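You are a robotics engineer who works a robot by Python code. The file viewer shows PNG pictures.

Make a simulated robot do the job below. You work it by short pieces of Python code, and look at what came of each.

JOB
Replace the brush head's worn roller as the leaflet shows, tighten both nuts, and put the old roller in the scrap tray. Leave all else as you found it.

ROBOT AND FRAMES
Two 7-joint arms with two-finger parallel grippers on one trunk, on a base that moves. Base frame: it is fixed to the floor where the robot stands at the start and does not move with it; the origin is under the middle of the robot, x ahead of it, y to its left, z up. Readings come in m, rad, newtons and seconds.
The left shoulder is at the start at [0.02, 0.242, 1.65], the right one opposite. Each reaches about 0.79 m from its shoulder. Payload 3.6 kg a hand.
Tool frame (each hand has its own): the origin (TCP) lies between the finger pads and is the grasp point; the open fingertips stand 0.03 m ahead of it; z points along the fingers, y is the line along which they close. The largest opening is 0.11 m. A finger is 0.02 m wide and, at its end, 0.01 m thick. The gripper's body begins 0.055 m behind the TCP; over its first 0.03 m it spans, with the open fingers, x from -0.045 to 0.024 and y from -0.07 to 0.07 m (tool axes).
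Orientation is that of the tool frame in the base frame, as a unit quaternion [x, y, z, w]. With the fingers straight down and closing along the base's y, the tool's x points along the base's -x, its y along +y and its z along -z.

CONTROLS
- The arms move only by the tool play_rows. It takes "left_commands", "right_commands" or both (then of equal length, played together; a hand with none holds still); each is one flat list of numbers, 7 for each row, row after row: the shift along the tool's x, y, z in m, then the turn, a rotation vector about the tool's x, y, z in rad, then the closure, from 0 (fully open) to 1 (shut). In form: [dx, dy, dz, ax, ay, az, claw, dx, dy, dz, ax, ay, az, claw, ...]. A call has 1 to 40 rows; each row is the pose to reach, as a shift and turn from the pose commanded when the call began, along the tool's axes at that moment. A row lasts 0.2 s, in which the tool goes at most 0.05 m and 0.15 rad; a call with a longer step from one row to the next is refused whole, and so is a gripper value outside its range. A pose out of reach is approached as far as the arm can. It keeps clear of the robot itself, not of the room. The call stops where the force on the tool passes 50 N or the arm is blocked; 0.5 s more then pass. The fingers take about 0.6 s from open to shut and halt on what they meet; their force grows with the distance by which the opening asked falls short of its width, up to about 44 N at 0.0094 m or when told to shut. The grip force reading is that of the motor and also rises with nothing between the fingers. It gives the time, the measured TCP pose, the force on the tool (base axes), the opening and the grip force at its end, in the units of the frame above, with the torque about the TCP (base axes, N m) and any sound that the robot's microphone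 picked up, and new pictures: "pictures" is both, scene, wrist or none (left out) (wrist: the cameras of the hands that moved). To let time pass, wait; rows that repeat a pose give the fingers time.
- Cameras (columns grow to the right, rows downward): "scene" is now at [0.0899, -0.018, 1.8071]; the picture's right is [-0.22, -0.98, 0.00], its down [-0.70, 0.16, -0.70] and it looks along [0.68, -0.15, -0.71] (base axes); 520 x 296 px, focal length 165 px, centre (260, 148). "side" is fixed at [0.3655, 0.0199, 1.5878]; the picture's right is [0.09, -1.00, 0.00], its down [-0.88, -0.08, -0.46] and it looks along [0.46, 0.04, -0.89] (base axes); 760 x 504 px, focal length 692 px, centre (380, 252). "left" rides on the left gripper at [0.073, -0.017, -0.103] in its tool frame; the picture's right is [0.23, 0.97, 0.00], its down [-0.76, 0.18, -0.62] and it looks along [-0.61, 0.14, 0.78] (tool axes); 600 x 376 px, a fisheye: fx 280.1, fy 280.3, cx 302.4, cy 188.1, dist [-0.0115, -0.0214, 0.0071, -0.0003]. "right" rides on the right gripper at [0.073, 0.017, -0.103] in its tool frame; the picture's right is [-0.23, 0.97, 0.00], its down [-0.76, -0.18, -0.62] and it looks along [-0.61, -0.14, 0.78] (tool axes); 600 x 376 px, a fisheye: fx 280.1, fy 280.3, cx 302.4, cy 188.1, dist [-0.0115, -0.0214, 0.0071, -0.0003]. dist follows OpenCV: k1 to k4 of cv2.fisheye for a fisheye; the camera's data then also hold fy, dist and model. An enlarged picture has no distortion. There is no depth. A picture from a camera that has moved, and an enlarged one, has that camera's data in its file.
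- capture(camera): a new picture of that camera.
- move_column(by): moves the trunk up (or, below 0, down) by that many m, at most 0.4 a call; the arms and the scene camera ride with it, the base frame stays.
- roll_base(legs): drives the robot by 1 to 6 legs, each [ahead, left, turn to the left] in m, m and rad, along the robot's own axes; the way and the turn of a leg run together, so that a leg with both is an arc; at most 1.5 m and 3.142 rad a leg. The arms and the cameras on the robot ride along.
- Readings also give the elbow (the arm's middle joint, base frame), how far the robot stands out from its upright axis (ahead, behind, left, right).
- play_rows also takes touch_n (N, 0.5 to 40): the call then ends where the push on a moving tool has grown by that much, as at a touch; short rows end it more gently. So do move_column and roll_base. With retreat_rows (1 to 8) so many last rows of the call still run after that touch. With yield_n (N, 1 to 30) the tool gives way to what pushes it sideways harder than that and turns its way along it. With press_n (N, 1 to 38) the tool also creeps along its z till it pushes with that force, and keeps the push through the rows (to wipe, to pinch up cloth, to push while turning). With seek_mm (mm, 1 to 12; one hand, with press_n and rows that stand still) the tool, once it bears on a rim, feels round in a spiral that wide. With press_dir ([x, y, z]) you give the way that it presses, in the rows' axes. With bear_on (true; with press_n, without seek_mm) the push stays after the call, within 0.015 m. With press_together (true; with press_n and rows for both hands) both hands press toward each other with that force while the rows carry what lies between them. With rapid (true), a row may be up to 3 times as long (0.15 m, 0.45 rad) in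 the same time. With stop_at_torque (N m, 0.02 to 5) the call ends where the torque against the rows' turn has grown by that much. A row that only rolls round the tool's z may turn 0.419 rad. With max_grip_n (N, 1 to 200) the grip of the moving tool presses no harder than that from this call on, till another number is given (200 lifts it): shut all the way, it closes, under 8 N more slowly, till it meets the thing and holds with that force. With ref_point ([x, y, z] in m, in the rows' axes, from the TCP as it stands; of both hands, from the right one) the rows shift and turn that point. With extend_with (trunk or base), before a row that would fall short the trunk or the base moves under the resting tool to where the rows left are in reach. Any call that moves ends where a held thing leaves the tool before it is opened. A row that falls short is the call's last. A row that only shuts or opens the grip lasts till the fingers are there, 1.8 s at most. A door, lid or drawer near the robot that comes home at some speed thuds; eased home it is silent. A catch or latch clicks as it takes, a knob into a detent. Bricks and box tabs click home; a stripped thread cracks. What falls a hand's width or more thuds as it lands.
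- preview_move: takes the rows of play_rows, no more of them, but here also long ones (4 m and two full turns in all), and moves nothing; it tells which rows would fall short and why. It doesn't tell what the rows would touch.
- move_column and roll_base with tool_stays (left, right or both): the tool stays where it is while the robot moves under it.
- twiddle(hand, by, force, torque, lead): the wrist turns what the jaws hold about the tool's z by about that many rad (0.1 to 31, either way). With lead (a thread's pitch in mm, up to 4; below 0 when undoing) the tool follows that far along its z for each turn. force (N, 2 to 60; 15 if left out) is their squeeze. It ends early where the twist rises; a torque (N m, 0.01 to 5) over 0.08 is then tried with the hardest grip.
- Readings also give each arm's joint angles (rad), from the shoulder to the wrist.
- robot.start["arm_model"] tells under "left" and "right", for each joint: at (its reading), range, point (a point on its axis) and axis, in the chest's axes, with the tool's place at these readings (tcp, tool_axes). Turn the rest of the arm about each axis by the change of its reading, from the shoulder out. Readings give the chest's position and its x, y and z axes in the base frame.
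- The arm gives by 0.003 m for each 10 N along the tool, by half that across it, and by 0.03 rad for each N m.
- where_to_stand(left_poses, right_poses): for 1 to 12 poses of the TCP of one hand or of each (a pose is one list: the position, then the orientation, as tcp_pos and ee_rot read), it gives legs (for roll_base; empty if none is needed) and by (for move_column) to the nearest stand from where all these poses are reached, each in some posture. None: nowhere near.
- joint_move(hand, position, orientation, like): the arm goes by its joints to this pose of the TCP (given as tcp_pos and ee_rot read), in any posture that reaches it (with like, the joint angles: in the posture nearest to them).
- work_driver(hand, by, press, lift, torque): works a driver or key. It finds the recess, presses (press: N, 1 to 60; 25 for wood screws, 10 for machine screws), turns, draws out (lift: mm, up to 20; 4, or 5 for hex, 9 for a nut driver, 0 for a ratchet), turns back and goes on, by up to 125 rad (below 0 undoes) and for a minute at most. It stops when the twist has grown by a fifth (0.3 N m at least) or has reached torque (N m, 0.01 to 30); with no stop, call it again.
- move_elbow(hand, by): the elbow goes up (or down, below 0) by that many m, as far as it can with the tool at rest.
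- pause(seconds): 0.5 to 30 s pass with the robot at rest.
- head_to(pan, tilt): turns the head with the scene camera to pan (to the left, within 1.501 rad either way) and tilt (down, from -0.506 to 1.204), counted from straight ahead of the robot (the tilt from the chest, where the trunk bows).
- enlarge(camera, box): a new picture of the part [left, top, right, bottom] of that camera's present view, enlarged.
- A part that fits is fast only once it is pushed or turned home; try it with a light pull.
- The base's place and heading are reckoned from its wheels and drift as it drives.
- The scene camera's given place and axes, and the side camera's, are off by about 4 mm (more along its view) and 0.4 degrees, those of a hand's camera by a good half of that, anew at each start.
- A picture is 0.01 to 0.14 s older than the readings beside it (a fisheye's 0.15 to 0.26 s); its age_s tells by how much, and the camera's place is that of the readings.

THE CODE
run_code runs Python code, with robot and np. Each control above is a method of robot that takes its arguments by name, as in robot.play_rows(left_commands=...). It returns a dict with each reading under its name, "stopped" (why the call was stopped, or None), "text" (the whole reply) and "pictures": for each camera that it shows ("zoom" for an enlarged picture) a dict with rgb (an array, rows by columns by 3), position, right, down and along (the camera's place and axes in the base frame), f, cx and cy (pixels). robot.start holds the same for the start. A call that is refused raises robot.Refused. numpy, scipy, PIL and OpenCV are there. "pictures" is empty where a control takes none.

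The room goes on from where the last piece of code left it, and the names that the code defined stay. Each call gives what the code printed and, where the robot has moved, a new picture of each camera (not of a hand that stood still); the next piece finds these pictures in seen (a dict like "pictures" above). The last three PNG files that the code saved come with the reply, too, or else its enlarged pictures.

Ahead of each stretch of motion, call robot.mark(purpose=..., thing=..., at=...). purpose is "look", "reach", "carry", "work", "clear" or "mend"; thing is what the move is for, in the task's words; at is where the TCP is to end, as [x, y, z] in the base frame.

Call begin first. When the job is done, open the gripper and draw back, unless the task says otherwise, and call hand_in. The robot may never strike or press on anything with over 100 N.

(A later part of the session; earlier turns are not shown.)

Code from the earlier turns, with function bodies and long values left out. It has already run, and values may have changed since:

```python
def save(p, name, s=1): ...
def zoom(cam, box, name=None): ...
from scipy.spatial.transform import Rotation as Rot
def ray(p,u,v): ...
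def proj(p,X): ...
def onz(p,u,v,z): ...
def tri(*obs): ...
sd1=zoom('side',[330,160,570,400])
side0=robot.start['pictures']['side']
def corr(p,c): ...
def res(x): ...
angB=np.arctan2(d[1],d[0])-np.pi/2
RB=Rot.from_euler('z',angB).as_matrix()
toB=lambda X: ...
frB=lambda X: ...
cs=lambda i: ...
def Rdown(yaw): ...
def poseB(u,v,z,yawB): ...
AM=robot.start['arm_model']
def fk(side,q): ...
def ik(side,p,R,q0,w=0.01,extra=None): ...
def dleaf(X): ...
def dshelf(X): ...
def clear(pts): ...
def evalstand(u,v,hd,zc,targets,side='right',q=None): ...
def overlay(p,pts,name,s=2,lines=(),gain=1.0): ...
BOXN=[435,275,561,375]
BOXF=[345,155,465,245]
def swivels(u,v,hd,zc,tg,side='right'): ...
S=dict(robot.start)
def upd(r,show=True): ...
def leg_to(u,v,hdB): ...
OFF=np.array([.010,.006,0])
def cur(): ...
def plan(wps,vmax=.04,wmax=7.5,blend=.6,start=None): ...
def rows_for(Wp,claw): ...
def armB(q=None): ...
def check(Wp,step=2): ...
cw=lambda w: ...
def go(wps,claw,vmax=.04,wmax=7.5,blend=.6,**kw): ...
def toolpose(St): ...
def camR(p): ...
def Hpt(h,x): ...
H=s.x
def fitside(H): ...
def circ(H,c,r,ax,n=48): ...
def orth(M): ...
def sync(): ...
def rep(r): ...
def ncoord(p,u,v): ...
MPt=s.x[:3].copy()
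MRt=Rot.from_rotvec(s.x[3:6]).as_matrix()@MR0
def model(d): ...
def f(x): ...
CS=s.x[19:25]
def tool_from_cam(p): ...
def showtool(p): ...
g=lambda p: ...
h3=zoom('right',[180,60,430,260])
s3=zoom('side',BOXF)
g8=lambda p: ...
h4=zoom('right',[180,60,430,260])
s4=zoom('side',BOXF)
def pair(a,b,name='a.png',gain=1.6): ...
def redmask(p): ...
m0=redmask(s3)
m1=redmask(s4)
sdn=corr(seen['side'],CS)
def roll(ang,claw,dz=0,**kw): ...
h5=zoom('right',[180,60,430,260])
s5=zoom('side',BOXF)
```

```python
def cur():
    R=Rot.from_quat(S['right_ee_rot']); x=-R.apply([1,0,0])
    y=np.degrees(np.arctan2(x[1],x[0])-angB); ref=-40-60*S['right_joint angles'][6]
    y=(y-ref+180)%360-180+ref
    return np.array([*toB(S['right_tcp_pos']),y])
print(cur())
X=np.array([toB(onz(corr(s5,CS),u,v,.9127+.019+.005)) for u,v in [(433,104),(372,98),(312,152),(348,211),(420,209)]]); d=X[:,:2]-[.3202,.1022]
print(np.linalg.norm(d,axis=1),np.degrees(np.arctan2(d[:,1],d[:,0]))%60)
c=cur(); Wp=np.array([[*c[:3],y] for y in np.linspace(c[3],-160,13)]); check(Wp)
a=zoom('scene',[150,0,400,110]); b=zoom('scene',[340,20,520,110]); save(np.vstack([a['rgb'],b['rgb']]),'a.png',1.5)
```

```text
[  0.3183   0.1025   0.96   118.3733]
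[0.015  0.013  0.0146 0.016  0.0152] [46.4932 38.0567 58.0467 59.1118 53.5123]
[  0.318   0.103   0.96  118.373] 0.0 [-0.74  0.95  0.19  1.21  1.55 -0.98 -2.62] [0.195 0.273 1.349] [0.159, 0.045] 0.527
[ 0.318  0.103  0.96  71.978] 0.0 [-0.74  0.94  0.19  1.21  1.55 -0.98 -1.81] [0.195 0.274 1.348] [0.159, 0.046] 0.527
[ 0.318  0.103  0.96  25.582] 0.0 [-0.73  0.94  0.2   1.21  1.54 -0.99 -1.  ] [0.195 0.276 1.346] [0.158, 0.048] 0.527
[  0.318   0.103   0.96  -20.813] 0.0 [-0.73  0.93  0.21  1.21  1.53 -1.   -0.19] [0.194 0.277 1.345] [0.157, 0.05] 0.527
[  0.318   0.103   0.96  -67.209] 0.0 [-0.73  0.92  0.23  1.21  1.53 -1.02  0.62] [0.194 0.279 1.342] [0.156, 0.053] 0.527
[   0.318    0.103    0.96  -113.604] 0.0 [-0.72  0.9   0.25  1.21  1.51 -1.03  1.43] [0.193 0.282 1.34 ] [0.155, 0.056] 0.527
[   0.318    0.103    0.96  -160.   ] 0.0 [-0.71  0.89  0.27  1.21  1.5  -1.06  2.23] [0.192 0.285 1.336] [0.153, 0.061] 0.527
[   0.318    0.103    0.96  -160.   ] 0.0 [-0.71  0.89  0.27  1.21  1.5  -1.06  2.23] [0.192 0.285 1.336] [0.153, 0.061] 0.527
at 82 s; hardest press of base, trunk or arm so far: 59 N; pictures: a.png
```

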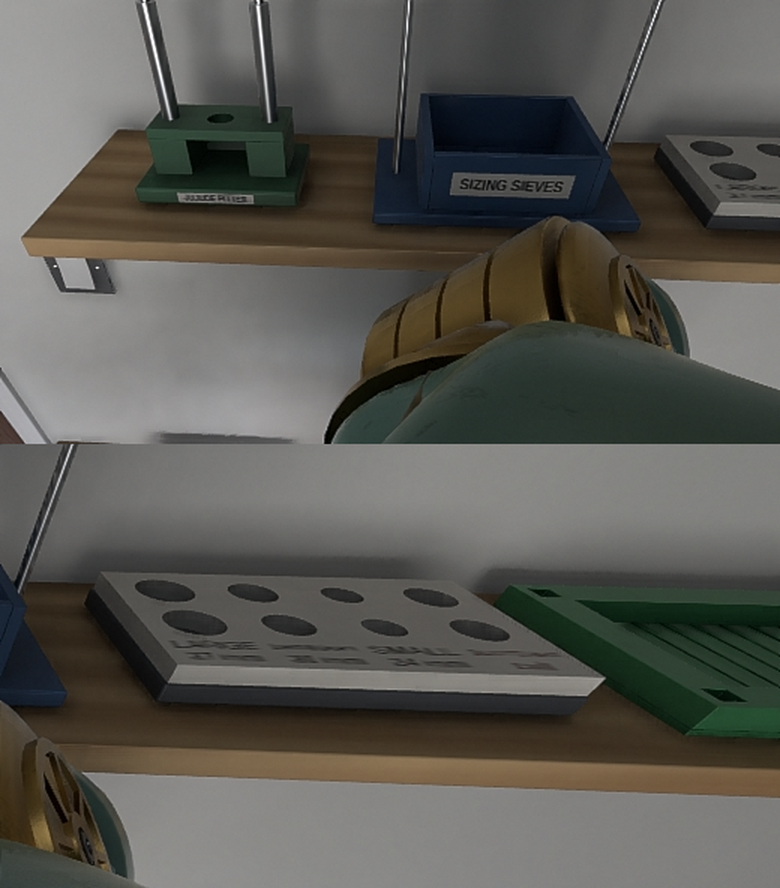

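```python
robot.mark(purpose='mend',thing='far nut',at=list(S['right_tcp_pos']))
r=rep(robot.move_elbow(hand='right',by=-0.10))
```

```text
t 83.6 stop: None | pose [  0.3185   0.1028   0.96   118.4016] F [0.2 0.2 0.2] T [ 0.01  0.02 -0.07] open 0.0291 grip 42.2
   q [-0.435, 0.506, 0.763, 1.218, 1.129, -1.536, -2.745] elbow [0.2263 0.3583 1.251 ] clear [0.094, 0.156] chest z 1.4988 tilt [-0.012 -0.    -1.   ] ['hardest press of base, trunk or arm so far: 59 N', 'stops so far: 1']
   raw [  0.32     0.105    0.9597 118.4054]
at 84 s; hardest press of base, trunk or arm so far: 59 N; pictures: scene, side
```

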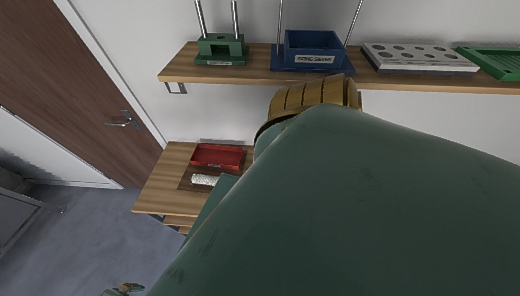

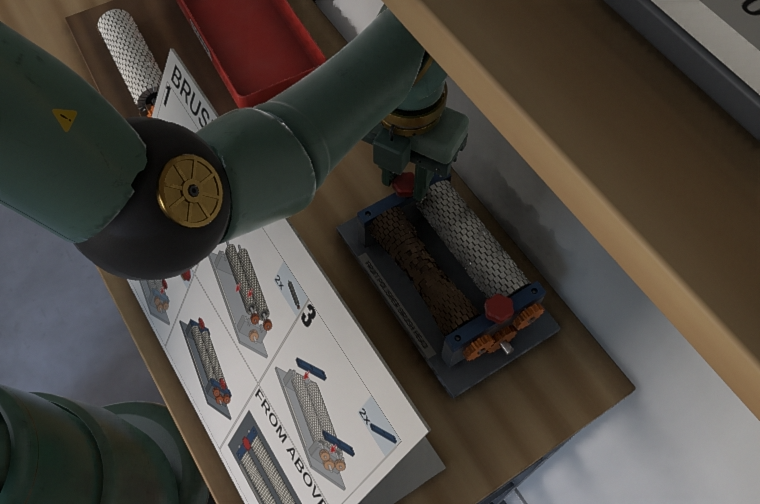

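```python
def rollrows(a0,a1,claw,z0=0,z1=0,step=.28):
    n=int(np.ceil(abs(a1-a0)/step)); rows=[]
    for i in range(1,n+1): rows+=[0,0,z0+(z1-z0)*i/n,0,0,a0+(a1-a0)*i/n,claw]
    return rows
def short(r):
    upd(r,False); pts=armB()
    print('t',S['t'],r['stopped'],cur(),'F',np.round(RB.T@S['right_contact_force'],1),'T',np.round(RB.T@S['right_torque'],2),'open',S['right_opening'],'grip',S['right_gripper_force'],'elb z',S['right_elbow'][2],'clear',[float(c) for c in clear(pts-OFF)],'q7',S['right_joint angles'][6],[l for l in r['text'].split('\n') if 'sound' in l or 'heard' in l or 'short' in l or 'left the' in l or 'slip' in l])
    return r
robot.mark(purpose='work',thing='far nut',at=list(S['right_tcp_pos']))
OP=cw(.039)
r=short(robot.play_rows(right_commands=[0,0,0,0,0,0,OP]+rollrows(0,np.radians(120),OP),max_grip_n=20))
if not r['stopped']: r=short(robot.play_rows(right_commands=rollrows(0,np.pi-1e-3,OP)))
```

```text
t 86.0 None [ 0.32    0.1049  0.9601 -1.5486] F [-0.3 -0.5  0.1] T [-0.06 -0.   -0.03] open 0.0391 grip 0.1 elb z 1.2116 clear [0.066, 0.187] q7 -0.881 []
t 88.8 None [   0.3201    0.1052    0.9596 -181.4402] F [ 0.1 -0.6  0.4] T [-0.01 -0.06 -0.04] open 0.0391 grip 0.1 elb z 1.2325 clear [0.081, 0.162] q7 1.581 []
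at 89 s; hardest press of base, trunk or arm so far: 59 N; pictures: scene, right, side
```

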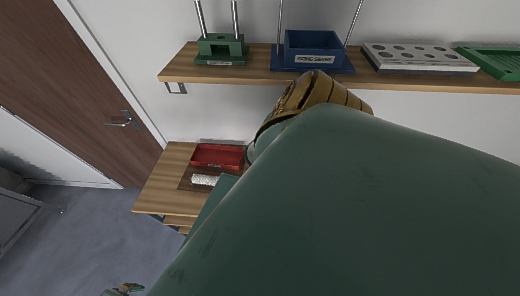

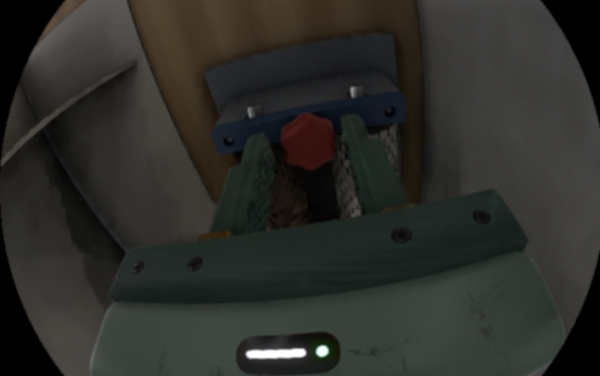

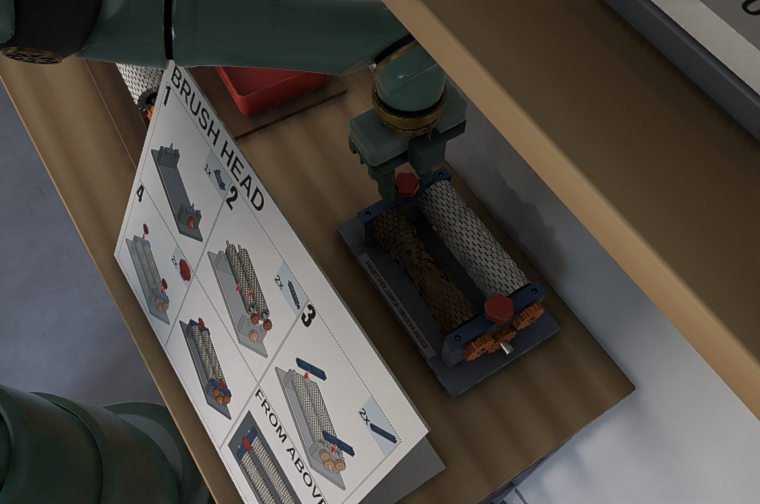

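```python
def jac(q):
    m=AM['right']; R=np.eye(3); t=np.zeros(3); ax=[];pt=[]
    for i in range(7):
        p=np.array(m['point'][i]); pt.append(R@p+t); ax.append(R@np.array(m['axis'][i]))
        Ri=Rot.from_rotvec(np.array(m['axis'][i])*(q[i]-m['at'][i])).as_matrix(); t=t+R@(p-Ri@p); R=R@Ri
    tcp=R@np.array(m['tcp'])+t
    return np.array([np.r_[np.cross(a,tcp-p),a] for a,p in zip(ax,pt)]).T,tcp,R@np.array(m['tool_axes']).T
def dik(q,p,R,W=np.ones(7),it=4):
    q=np.array(q,float)
    for _ in range(it):
        J,a,b=jac(q); e=np.r_[p-a,Rot.from_matrix(R@b.T).as_rotvec()]
        Jw=J*W; q=q+W*(Jw.T@np.linalg.solve(Jw@Jw.T+1e-6*np.eye(6),e))
    return q
def simroll(q,ang):
    _,p,R=jac(q)
    for a in np.linspace(0,ang,20)[1:]: q=dik(q,p,R@Rot.from_rotvec([0,0,a]).as_matrix())
    return np.round(q,3)
print(simroll([-0.113,0.311,1.19,1.182,0.756,-1.714,1.665],-np.pi),'real -0.579,0.677,0.517,1.192,1.318,-1.3,-1.124')
print(simroll([-0.579,0.677,0.517,1.192,1.318,-1.3,-1.124],np.pi),'real -0.337,0.433,0.897,1.189,1.035,-1.599,1.862')
q=simroll([-0.435,0.506,0.763,1.218,1.129,-1.536,-2.745],np.radians(120)); print(q,'real q7 -0.881'); print(simroll(q,np.pi),'real',S['right_joint angles'],toB(S['right_elbow']))
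# self-motion curve at the present pose
q=np.array(S['right_joint angles']); _,p,R=jac(q); prev=None
for sgn in (1,-1):
    q=np.array(S['right_joint angles']); prev=np.array([0,0,sgn,0,0,0,0.])
    for k in range(13 if sgn<0 else 3):
        for _ in range(4):
            n=np.linalg.svd(jac(q)[0])[2][-1]; n*=np.sign(n@prev); prev=n; q=dik(q+.06*n,p,R)
        pts=armB(q); print(sgn,np.round(q,2),np.round(pts[3],3),[float(c) for c in clear(pts-OFF)])
```

```text
[-0.496  0.579  0.646  1.183  1.212 -1.407 -1.177] real -0.579,0.677,0.517,1.192,1.318,-1.3,-1.124
[-0.338  0.435  0.891  1.191  1.034 -1.598  1.865] real -0.337,0.433,0.897,1.189,1.035,-1.599,1.862
[-0.154  0.32   1.138  1.219  0.805 -1.742 -0.874] real q7 -0.881
[ 0.434  0.28   1.866  1.218 -0.016 -1.642  1.613] real [0.454, 0.284, 1.894, 1.223, -0.04, -1.628, 1.581] [0.4449 0.3588 1.2325]
1 [ 0.54  0.32  2.    1.22 -0.18 -1.56  1.47] [0.458 0.342 1.244] [0.092, 0.149]
1 [ 0.63  0.36  2.11  1.22 -0.32 -1.48  1.36] [0.471 0.328 1.259] [0.105, 0.134]
1 [ 0.71  0.41  2.22  1.22 -0.46 -1.39  1.26] [0.48  0.313 1.275] [0.118, 0.117]
-1 [ 0.36  0.26  1.78  1.22  0.1  -1.69  1.69] [0.424 0.367 1.22 ] [0.072, 0.172]
-1 [ 0.27  0.25  1.67  1.22  0.24 -1.73  1.81] [0.402 0.376 1.212] [0.066, 0.18]
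-1 [ 0.17  0.24  1.55  1.22  0.38 -1.76  1.92] [0.379 0.383 1.206] [0.062, 0.185]
-1 [ 0.07  0.25  1.42  1.22  0.52 -1.78  2.04] [0.353 0.388 1.204] [0.06, 0.188]
-1 [-0.03  0.27  1.29  1.22  0.66 -1.77  2.14] [0.326 0.389 1.205] [0.061, 0.189]
-1 [-0.14  0.31  1.16  1.22  0.79 -1.74  2.24] [0.298 0.387 1.21 ] [0.064, 0.187]
-1 [-0.24  0.36  1.03  1.22  0.91 -1.69  2.34] [0.27  0.381 1.22 ] [0.07, 0.181]
-1 [-0.34  0.42  0.9   1.22  1.02 -1.62  2.42] [0.245 0.371 1.233] [0.08, 0.171]
-1 [-0.44  0.5   0.76  1.22  1.13 -1.53  2.49] [0.223 0.358 1.251] [0.093, 0.157]
-1 [-0.53  0.59  0.63  1.22  1.23 -1.42  2.54] [0.206 0.341 1.271] [0.109, 0.137]
-1 [-0.61  0.69  0.5   1.22  1.32 -1.3   2.59] [0.195 0.322 1.294] [0.125, 0.113]
-1 [-0.67  0.8   0.37  1.22  1.41 -1.17  2.62] [0.191 0.302 1.317] [0.141, 0.085]
-1 [-0.72  0.9   0.24  1.22  1.49 -1.03  2.64] [0.193 0.282 1.339] [0.153, 0.057]
at 89 s; hardest press of base, trunk or arm so far: 59 N; pictures: none, as the robot has not moved
```

```python
def check(Wp,step=3,q=None,dz=0,quiet=False):
    q=np.array(S['right_joint angles'] if q is None else q); A=orth(np.array(S['chest axes'])); mn=[9,9]; Dm=0
    for i,w in enumerate(Wp):
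        q=dik(q,A@(frB(w[:3])-S['chest position']-np.array([0,0,dz])),A@Rdown(angB+np.radians(w[3])).as_matrix()); pts=armB(q)+[0,0,dz]
        c=[float(c) for c in clear(pts-OFF)]; mn=np.minimum(mn,c); D=np.linalg.norm(pts[5]-pts[1]); Dm=max(D,Dm)
        if (not quiet and i%step==0) or i==len(Wp)-1: print(np.round(w,3),np.round(q,2),np.round(pts[3],3),c,round(D,3))
    print('min clear',mn,'max reach',round(Dm,3)); return q
def undo_stroke(ang=np.pi-1e-3,pull=.0015):
    lead=.00125*ang/2/np.pi
    rows=[0,0,0,0,0,0,1]+rollrows(0,-ang,1,0,-lead-pull,step=.35)
    r=short(robot.play_rows(right_commands=rows)); return r
def back_stroke(ang=np.pi-1e-3,pull=.0015):
    return short(robot.play_rows(right_commands=[0,0,0,0,0,0,OP]+rollrows(0,ang,OP,0,pull,step=.40)))
turnsF=4.25
for k in range(4):
    r=undo_stroke(); turnsF+=.5
    if r['stopped'] or S['right_contact_force'][2]>-1.8 or k==3: break
    r=back_stroke()
    if r['stopped']: break
print(turnsF)
h6=zoom('right',[180,60,430,260]); s6=zoom('side',BOXF); pair(h6,s6)
```

```text
t 91.9 None [ 0.3221  0.1033  0.9614 -1.4417] F [ 2.3 -2.6  0.1] T [-0.08 -0.02  0.05] open 0.0292 grip 16.7 elb z 1.2117 clear [0.066, 0.186] q7 -0.876 []
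4.75
at 92 s; hardest press of base, trunk or arm so far: 59 N; pictures: scene, right, side, a.png
```

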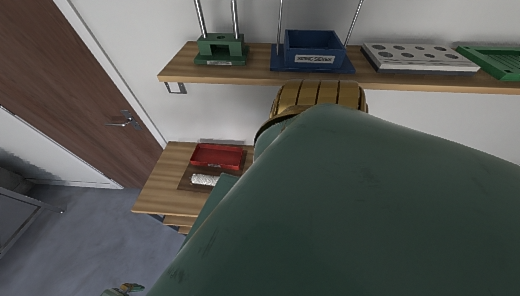

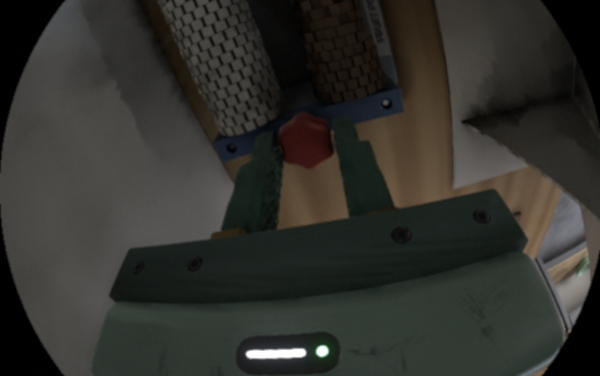

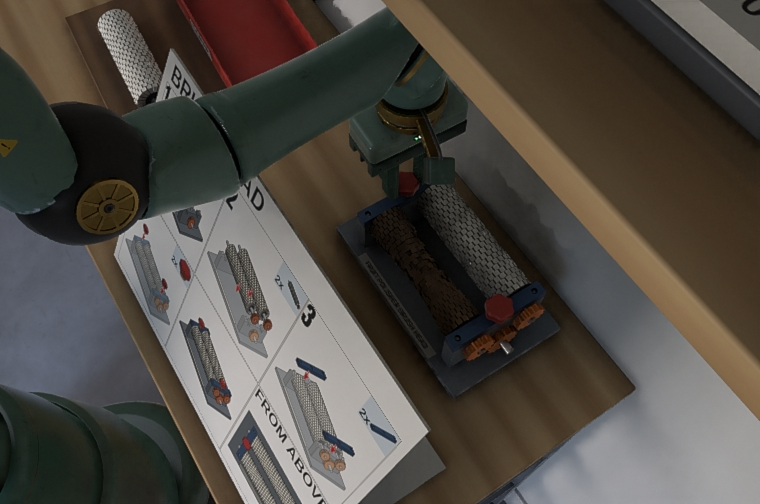

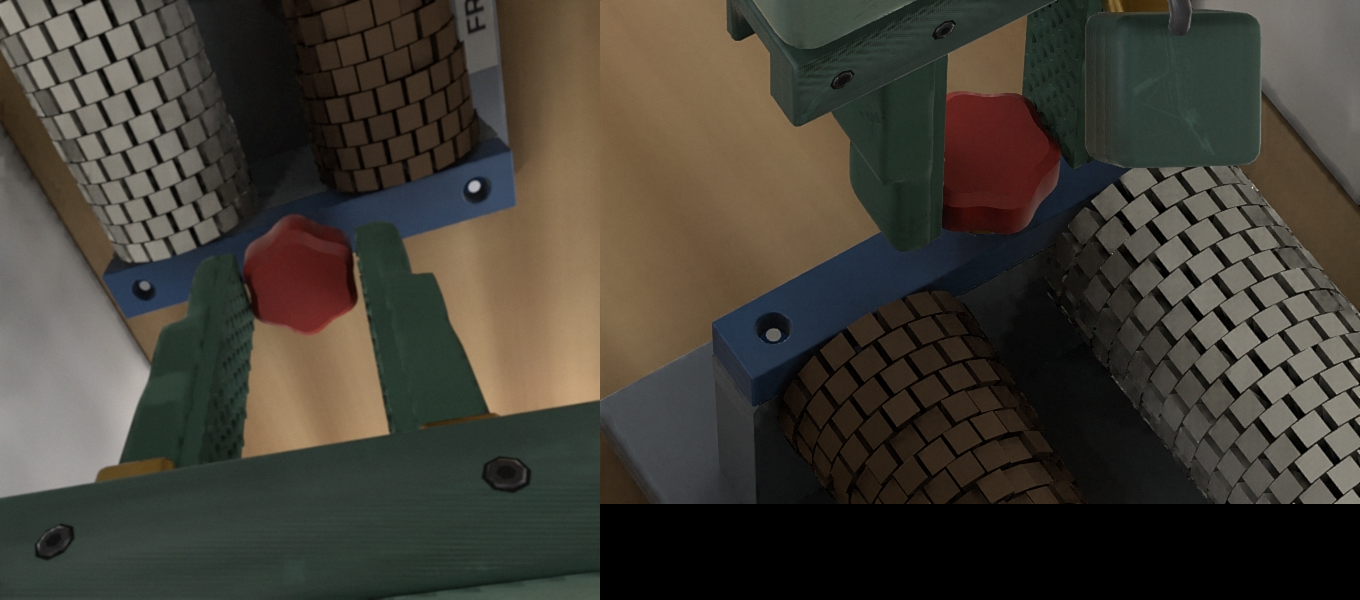

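```python
r=short(robot.play_rows(right_commands=[0,0,-.002,0,0,0,1]))
s7=zoom('side',BOXF)
for p in (s3,s4,s5,s6,s7):
    m=redmask(p); print([int(np.where(m[80:270,c])[0].max())+80 for c in (385,395,410)])
save(s7,'a.png',.3)
```

```text
t 92.2 None [ 0.3205  0.1051  0.9628 -1.187 ] F [ 1.6 -2.5 -1. ] T [-0.11 -0.06 -0.05] open 0.0292 grip 17.4 elb z 1.2081 clear [0.066, 0.187] q7 -0.878 []
[239, 250, 233]
[248, 246, 229]
[233, 234, 235]
[229, 232, 232]
[229, 230, 230]
at 92 s; hardest press of base, trunk or arm so far: 59 N; pictures: scene, side, a.png
```

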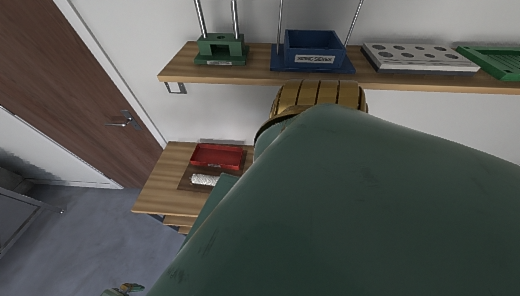

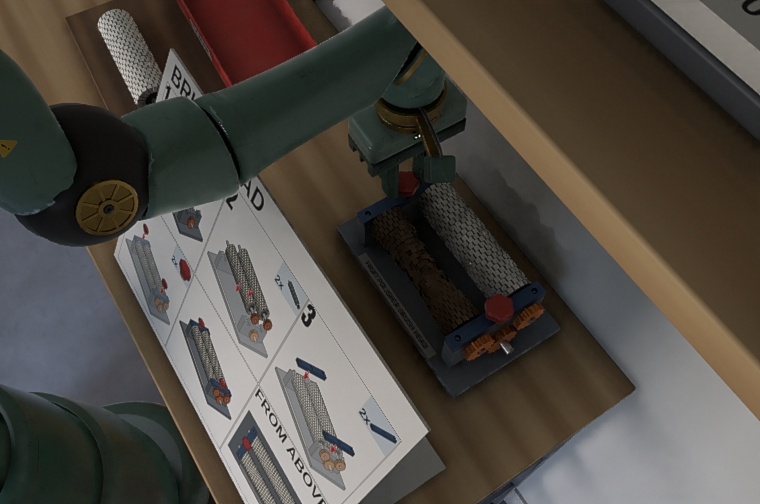

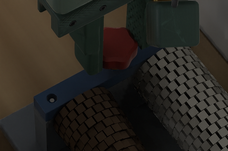

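```python
robot.mark(purpose='carry',thing='far nut',at=frB([.45,.195,.884]).tolist())
rows=[]
for z in (.002,.004,.007,.011,.016,.021): rows+=[0,0,-z,0,0,0,1]
r=short(robot.play_rows(right_commands=rows,touch_n=4))
h8=zoom('right',[180,60,430,260]); s8=zoom('side',BOXF); pair(h8,s8)
```

```text
t 93.8 None [ 0.3206  0.1049  0.9846 -1.3315] F [ 0.2 -0.4  0.4] T [-0.01  0.02 -0.01] open 0.0292 grip 16.8 elb z 1.2087 clear [0.074, 0.189] q7 -0.827 []
at 94 s; hardest press of base, trunk or arm so far: 59 N; pictures: scene, right, side, a.png
```

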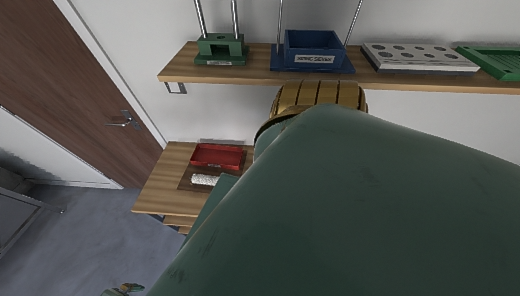

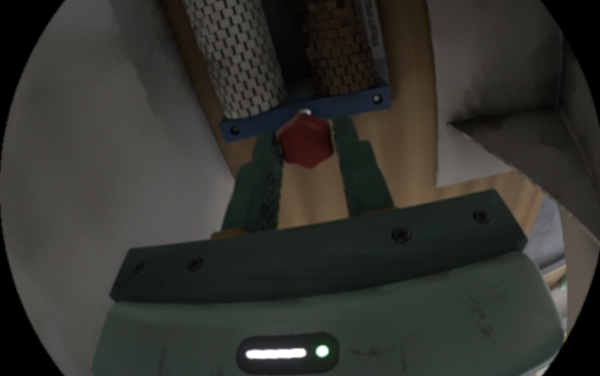

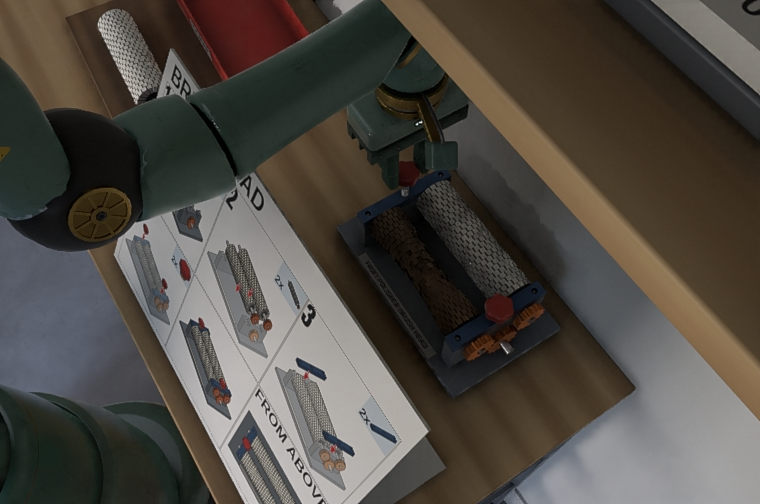

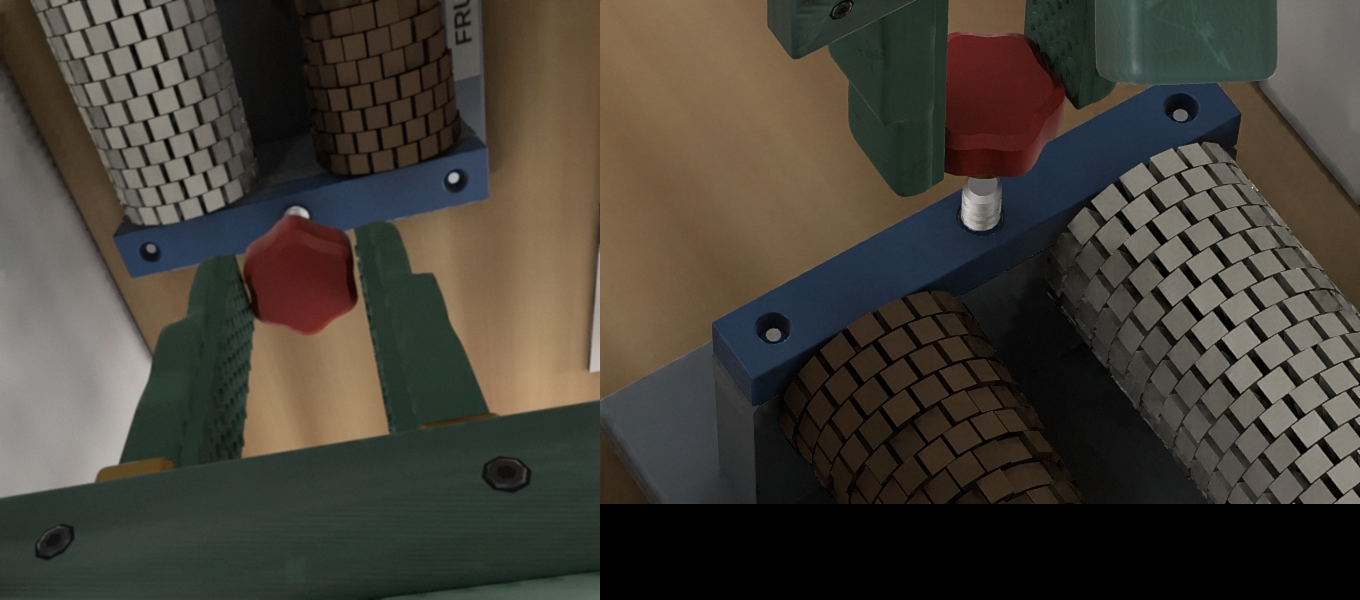

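```python
A=np.array(S['chest axes']); print('FK tcp',toB(fk('right',S['right_joint angles'])[0]@A+S['chest position']),cur())
sdc=corr(side0,CS)
print('leaflet top',toB(onz(sdc,171,48.5,1.104)),toB(onz(sdc,430,429,1.104)))
import io,contextlib
def endcheck(wps,q=None,start=None,dz=0):
    Wp=plan(wps,start=start); b=io.StringIO()
    with contextlib.redirect_stdout(b): q=check(Wp,q=q,dz=dz,quiet=True)
    print(b.getvalue().replace('\n',' ')); return q
for tg in [(.49,.10,.884,-1.4),(.49,.15,.884,-1.4),(.50,.15,.884,-121.4),(.49,.10,.884,-121.4),(.40,.06,.884,-61.4),(.45,.06,.884,-61.4),(.395,.10,.875,-90),(.44,.10,.875,-90),(.395,.08,.875,-90),(.48,.12,.875,-90)]:
    endcheck([[tg[0],tg[1],.98,tg[3]],tg])
```

```text
FK tcp [0.3198 0.1047 0.9843] [ 0.3206  0.1049  0.9846 -1.3315]
leaflet top [0.4716 0.27   1.104 ] [0.0522 0.2669 1.104 ]
[ 0.49   0.1    0.884 -1.4  ] [ 0.27  0.47  0.73  0.52  0.51 -1.23 -0.82] [0.406 0.319 1.244] [0.065, 0.135] 0.595 min clear [0.061 0.135] max reach 0.595 
[ 0.49   0.15   0.884 -1.4  ] [ 0.11  0.27  0.79  0.93  0.52 -1.42 -0.69] [0.381 0.383 1.206] [0.021, 0.185] 0.563 min clear [0.021 0.185] max reach 0.563 
[   0.5      0.15     0.884 -121.4  ] [ 0.38  0.13  1.33  0.9   0.02 -1.36  1.07] [0.454 0.398 1.216] [0.023, 0.192] 0.565 min clear [0.023 0.19 ] max reach 0.565 
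[   0.49     0.1      0.884 -121.4  ] [ 0.41  0.39  1.27  0.52  0.01 -1.21  1.08] [0.434 0.326 1.246] [0.063, 0.139] 0.595 min clear [0.06  0.139] max reach 0.595 
[  0.4     0.06    0.884 -61.4  ] [ 0.23  0.6   1.06  0.34  0.4  -1.14 -0.07] [0.373 0.287 1.264] [0.094, 0.107] 0.601 min clear [0.074 0.106] max reach 0.601 
[  0.45    0.06    0.884 -61.4  ] [ 0.7   0.99  0.72 -0.74  0.2  -0.48 -0.22] [0.398 0.203 1.393] [0.145, 0.0] 0.538 min clear [0.073 0.   ] max reach 0.602 
[  0.395   0.1     0.875 -90.   ] [ 0.2   0.4   1.27  0.64  0.27 -1.27  0.41] [0.379 0.339 1.227] [0.046, 0.154] 0.588 min clear [0.045 0.154] max reach 0.588 
[  0.44    0.1     0.875 -90.   ] [ 0.28  0.41  1.19  0.57  0.21 -1.23  0.49] [0.401 0.331 1.235] [0.053, 0.146] 0.592 min clear [0.049 0.146] max reach 0.592 
[  0.395   0.08    0.875 -90.   ] [ 0.25  0.56  1.21  0.33  0.25 -1.1   0.37] [0.377 0.295 1.258] [0.081, 0.115] 0.602 min clear [0.063 0.115] max reach 0.602 
[  0.48    0.12    0.875 -90.   ] [ 0.31  0.31  1.16  0.67  0.17 -1.27  0.58] [0.422 0.353 1.226] [0.038, 0.163] 0.586 min clear [0.038 0.163] max reach 0.586
at 94 s; hardest press of base, trunk or arm so far: 59 N; pictures: none, as the robot has not moved
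```

```python
def swung(zel):
    q=np.array(S['right_joint angles']); _,p,R=jac(q); prev=np.array([0,0,-1,0,0,0,0.])
    while armB(q)[3][2]<zel:
        n=np.linalg.svd(jac(q)[0])[2][-1]; n*=np.sign(n@prev); prev=n; q=dik(q+.02*n,p,R)
    return q
for zel in (1.26,1.28):
    print('==',zel); q0=swung(zel)
    for tg in [(.49,.11,.884,-1.4),(.49,.16,.884,-1.4),(.39,.10,.875,-90),(.435,.10,.875,-90),(.144,.106,.954,-181),(.144,.106,.954,-1),(.144,.106,.933,-90),(.32,.105,.954,-181),(.32,.105,.933,-90),(.225,.138,.916,0)]:
        endcheck([[tg[0],tg[1],.98,tg[3]],tg],q=q0)
```

```text
== 1.26
[ 0.49   0.11   0.884 -1.4  ] [ 0.14  0.55  0.31  0.64  0.89 -1.22 -0.63] [0.374 0.315 1.242] [0.068, 0.134] 0.588 min clear [0.068 0.134] max reach 0.588 
[ 0.49   0.16   0.884 -1.4  ] [-0.05  0.45  0.34  0.98  0.87 -1.34 -0.43] [0.332 0.354 1.219] [0.034, 0.165] 0.557 min clear [0.034 0.153] max reach 0.557 
[  0.39    0.1     0.875 -90.   ] [ 0.    0.51  0.72  0.65  0.77 -1.22  0.63] [0.335 0.328 1.234] [0.056, 0.145] 0.588 min clear [0.055 0.145] max reach 0.588 
[  0.435   0.1     0.875 -90.   ] [ 0.11  0.51  0.64  0.58  0.72 -1.2   0.69] [0.363 0.321 1.238] [0.06, 0.139] 0.592 min clear [0.058 0.139] max reach 0.592 
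[   0.144    0.106    0.954 -181.   ] [-0.37  0.45  1.43  0.88  0.91 -1.55  1.79] [0.224 0.365 1.246] [0.084, 0.163] 0.568 min clear [0.084 0.153] max reach 0.568 
[ 0.144  0.106  0.954 -1.   ] [-0.64  0.54  0.99  0.88  1.31 -1.33 -1.21] [0.175 0.358 1.284] [0.107, 0.143] 0.568 min clear [0.107 0.143] max reach 0.568 
[  0.144   0.106   0.933 -90.   ] [-0.48  0.53  1.15  0.73  1.11 -1.33  0.21] [0.205 0.35  1.266] [0.088, 0.146] 0.581 min clear [0.088 0.146] max reach 0.581 
[   0.32     0.105    0.954 -181.   ] [-0.06  0.29  1.26  1.2   0.69 -1.75  2.15] [0.319 0.388 1.206] [0.059, 0.188] 0.529 min clear [0.059 0.152] max reach 0.529 
[  0.32    0.105   0.933 -90.   ] [-0.27  0.41  0.92  1.09  0.94 -1.54  0.71] [0.263 0.369 1.227] [0.065, 0.172] 0.543 min clear [0.065 0.152] max reach 0.543 
[0.225 0.138 0.916 0.   ] [-0.56  0.44  0.83  1.06  1.16 -1.29 -1.  ] [0.193 0.384 1.256] [0.063, 0.173] 0.547 min clear [0.063 0.154] max reach 0.547 
== 1.28
[ 0.49   0.11   0.884 -1.4  ] [ 0.13  0.58  0.2   0.64  0.97 -1.19 -0.6 ] [0.37  0.309 1.246] [0.073, 0.129] 0.588 min clear [0.073 0.127] max reach 0.588 
[ 0.49   0.16   0.884 -1.4  ] [-0.07  0.51  0.22  0.98  0.95 -1.29 -0.38] [0.324 0.341 1.227] [0.041, 0.155] 0.557 min clear [0.041 0.134] max reach 0.557 
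[  0.39    0.1     0.875 -90.   ] [-0.04  0.55  0.57  0.65  0.9  -1.19  0.68] [0.326 0.322 1.239] [0.062, 0.139] 0.588 min clear [0.062 0.133] max reach 0.588 
[  0.435   0.1     0.875 -90.   ] [ 0.08  0.55  0.49  0.58  0.85 -1.17  0.74] [0.356 0.315 1.242] [0.066, 0.134] 0.592 min clear [0.066 0.133] max reach 0.592 
[   0.144    0.106    0.954 -181.   ] [-0.5   0.48  1.23  0.88  1.1  -1.46  1.87] [0.199 0.365 1.261] [0.093, 0.158] 0.568 min clear [0.093 0.134] max reach 0.568 
[ 0.144  0.106  0.954 -1.   ] [-0.69  0.57  0.88  0.88  1.4  -1.26 -1.19] [0.167 0.352 1.295] [0.114, 0.134] 0.568 min clear [0.114 0.131] max reach 0.568 
[  0.144   0.106   0.933 -90.   ] [-0.55  0.56  1.    0.73  1.25 -1.27  0.24] [0.194 0.347 1.276] [0.095, 0.139] 0.581 min clear [0.095 0.134] max reach 0.581 
[   0.32     0.105    0.954 -181.   ] [-0.22  0.35  1.06  1.2   0.88 -1.69  2.29] [0.276 0.381 1.217] [0.067, 0.182] 0.529 min clear [0.067 0.133] max reach 0.529 
[  0.32    0.105   0.933 -90.   ] [-0.36  0.49  0.77  1.09  1.06 -1.46  0.79] [0.242 0.357 1.241] [0.077, 0.16] 0.543 min clear [0.077 0.134] max reach 0.543 
[0.225 0.138 0.916 0.   ] [-0.62  0.49  0.72  1.06  1.23 -1.22 -0.96] [0.182 0.374 1.269] [0.071, 0.161] 0.547 min clear [0.071 0.135] max reach 0.547
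at 94 s; hardest press of base, trunk or arm so far: 59 N; pictures: none, as the robot has not moved
```

```python
def go(wps,claw,vmax=.04,wmax=7.8,blend=.6,settle=False,**kw):
    Wp=plan(wps,vmax,wmax,blend)
    if settle: Wp=np.vstack([Wp[:-1],Wp[-1]*.97+Wp[-2]*.03 if len(Wp)>1 else Wp[-1],Wp[-1]])
    b=io.StringIO()
    q=np.array(S['right_joint angles']); A=orth(np.array(S['chest axes']))
    for w in Wp:
        q=dik(q,A@(frB(w[:3])-S['chest position']),A@Rdown(angB+np.radians(w[3])).as_matrix()); c=clear(armB(q)-OFF)
        assert c[0]>.045 and c[1]>.085 and q[3]>.3 and abs(q[6])<2.85,(w,q,c)
    return short(robot.play_rows(right_commands=rows_for(Wp,claw),**kw))
def down_to(z,claw,touch=2,step=.0015,**kw):
    c=cur(); n=int(np.ceil((c[2]-z)/step)); rows=[]
    d=Rot.from_quat(S['right_ee_rot']).inv().apply([0,0,z-c[2]])
    for i in range(1,n+1): rows+=[*map(float,d*i/n),0,0,0,claw]
    return short(robot.play_rows(right_commands=rows,touch_n=touch,**kw))
r=short(robot.move_elbow(hand='right',by=0.07))
robot.mark(purpose='carry',thing='far nut',at=frB([.508,.12,.883]).tolist())
r=go([[.46,.116,.975,-1.4],[.508,.12,.935,-1.4],[.508,.12,.890,-1.4]],1)
if not r['stopped']: r=down_to(.878,1)
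h9=zoom('right',[180,60,430,260]); s9=zoom('side',[265,70,385,160]); pair(h9,s9)
```

```text
t 95.0 None [ 0.3201  0.1057  0.9857 -1.3315] F [ 0.2 -1.4 -0.1] T [0.02 0.04 0.03] open 0.0292 grip 17.3 elb z 1.2806 clear [0.124, 0.133] q7 -0.527 []
t 97.3 None [ 0.5076  0.1179  0.8889 -1.3306] F [-0.2  0.5  0.5] T [ 0.03  0.02 -0.04] open 0.0292 grip 17.2 elb z 1.2447 clear [0.071, 0.132] q7 -0.532 []
t 99.4 stopped in row 8 (right hand): the force on the tool changed by as much as was asked; the commanded pose now lies on the row's line, as far along as the tool got [ 0.5085  0.1186  0.8807 -1.3306] F [-0.1  0.5  2.1] T [ 0.04  0.02 -0.01] open 0.0292 grip 17.1 elb z 1.247 clear [0.069, 0.131] q7 -0.581 []
at 99 s; hardest press of base, trunk or arm so far: 59 N; pictures: scene, right, side, a.png
```

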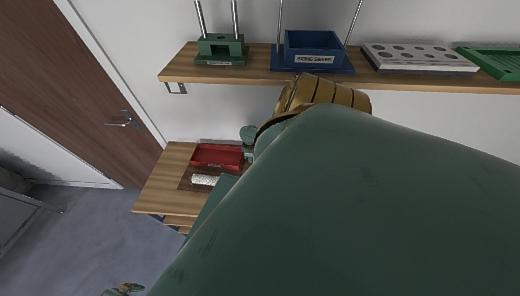

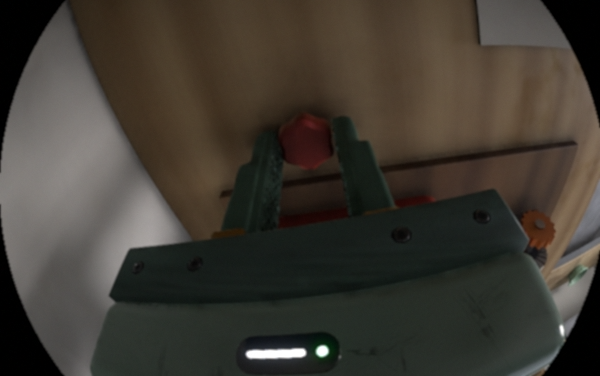

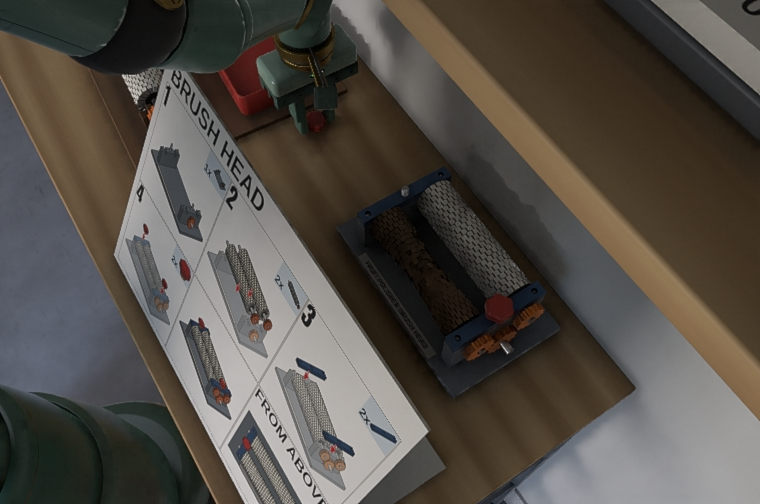

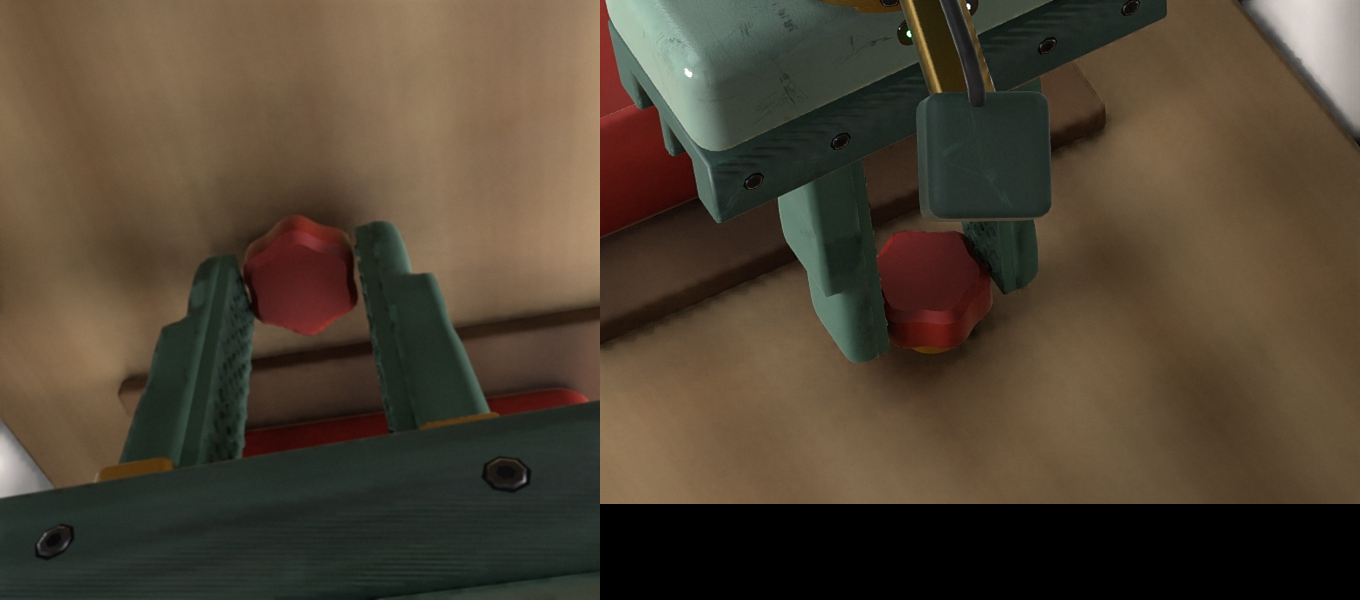

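```python
def fkB():
    return toB(fk('right',S['right_joint angles'])[0]@np.array(S['chest axes'])+S['chest position'])
PUT={'nutF':(cur(),fkB())}; print(PUT)
robot.mark(purpose='clear',thing='far nut',at=frB([.508,.119,.95]).tolist())
r=short(robot.play_rows(right_commands=[0,0,0,0,0,0,OP]))
robot.mark(purpose='reach',thing='gear-side nut',at=frB([.1447,.1059,.9535]).tolist())
c=cur()
r=go([[c[0],c[1],.93,-1.4],[.46,.115,.99,-25],[.18,.106,1.0,-165],[.1447,.1059,.985,-181.2],[.1447,.1059,.9535,-181.2]],OP,settle=True)
h10=zoom('right',[180,60,430,260]); s10=zoom('side',BOXN); pair(h10,s10); print(fkB())
```

```text
{'nutF': (array([ 0.5085,  0.1186,  0.8807, -1.3306]), array([0.5082, 0.118 , 0.8808]))}
t 100.2 None [ 0.5092  0.1187  0.8816 -1.3306] F [ 0.7  0.3 -0.4] T [-0.04  0.    0.03] open 0.0392 grip 0.0 elb z 1.2451 clear [0.069, 0.131] q7 -0.574 []
t 106.2 None [   0.1436    0.1073    0.9527 -181.3307] F [-1.1 -0.1 -0.2] T [-0.02  0.01 -0.05] open 0.0392 grip 0.0 elb z 1.2537 clear [0.09, 0.159] q7 1.836 []
[0.1435 0.1072 0.9544]
at 106 s; hardest press of base, trunk or arm so far: 59 N; pictures: scene, right, side, a.png
```

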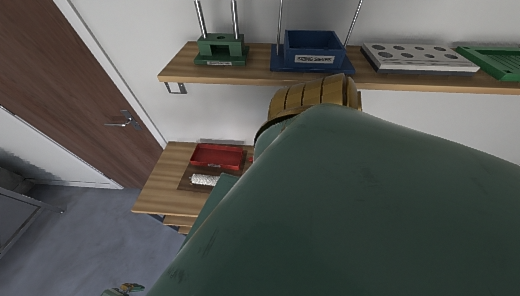

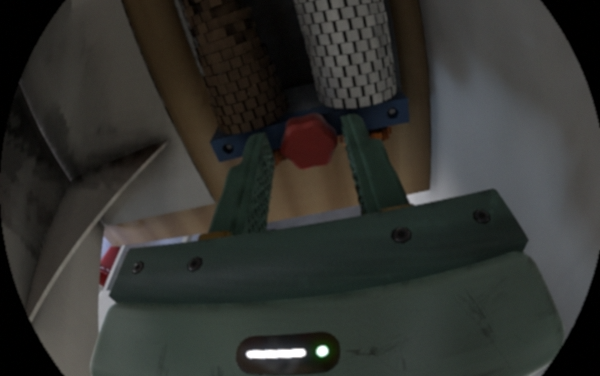

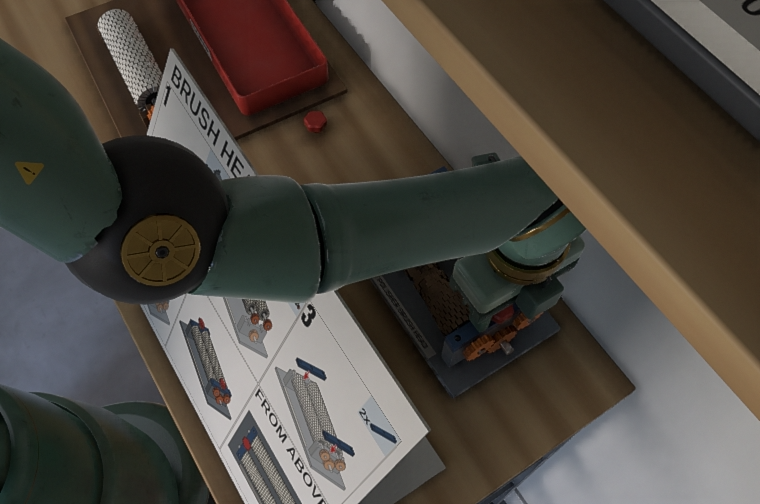

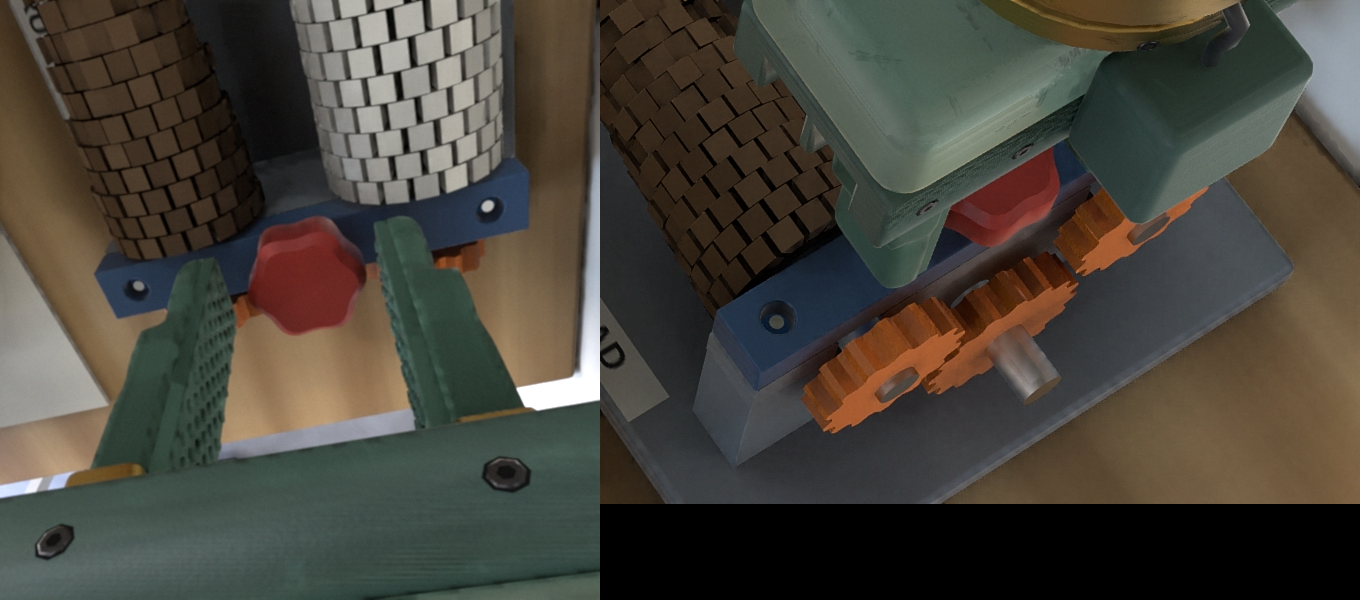

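```python
from scipy import ndimage as ndi
def knobc(p):
    a=p['rgb'].astype(float); m=(a[...,0]>1.45*a[...,1])&(a[...,1]<1.25*a[...,2]+2)&(a[...,0]>20)
    m=ndi.binary_opening(m,iterations=2); l,n=ndi.label(m); k=l[280,300] or np.bincount(l[l>0]).argmax(); m=ndi.binary_fill_holes(l==k); y,x=np.nonzero(m); return x.mean()+.5,y.mean()+.5,m.sum()
def intool(p,u,v,z):
    d=MRt@np.array([(u-p['cx'])/p['f'],(v-p['cy'])/p['f'],1]); return MPt+d*(z-MPt[2])/d[2]
for n,p in (('h3',h3),('h5',h5),('h8',h8),('h9',h9),('h10',h10)):
    u,v,a=knobc(p); print(n,round(u,1),round(v,1),a,intool(p,u,v,.0258))
d=intool(h10,*knobc(h10)[:2],.0258)-intool(h9,*knobc(h9)[:2],.0258); print(d)
robot.mark(purpose='work',thing='gear-side nut',at=list(S['right_tcp_pos']))
assert np.linalg.norm(d)<.003
dx,dy=float(d[0]),float(d[1]); a0=np.radians(30)
r=short(robot.play_rows(right_commands=[dx/2,dy/2,0,0,0,a0/2,OP, dx,dy,0,0,0,a0,OP, dx,dy,0,0,0,a0,1],max_grip_n=40))
r=short(robot.play_rows(right_commands=rollrows(0,-a0,1,0,-.0001,step=.14),stop_at_torque=1.2))
h11=zoom('right',[180,60,430,260]); s11=zoom('side',BOXN); pair(h11,s11); print(fkB())
```

```text
h3 304.9 279.8 10698 [0.0004 0.001  0.0258]
h5 301.6 277.5 10079 [0.0012 0.0003 0.0258]
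h8 300.5 275.7 9840 [0.0018 0.0001 0.0258]
h9 301.4 282.2 8559 [-0.0001 -0.      0.0258]
h10 306.1 277.4 10300 [0.001  0.0014 0.0258]
[0.0011 0.0015 0.    ]
t 107.4 None [   0.1441    0.106     0.954  -211.3978] F [0.2 1.9 0.5] T [-0.    0.03  0.  ] open 0.0285 grip 43.9 elb z 1.2499 clear [0.088, 0.16] q7 2.327 []
t 108.6 None [   0.1441    0.106     0.9541 -181.3306] F [-1.7  1.2  0.4] T [-0.   -0.04 -0.07] open 0.0285 grip 44.0 elb z 1.2579 clear [0.091, 0.158] q7 1.833 []
[0.1438 0.1066 0.9542]
at 109 s; hardest press of base, trunk or arm so far: 59 N; pictures: scene, right, side, a.png
```

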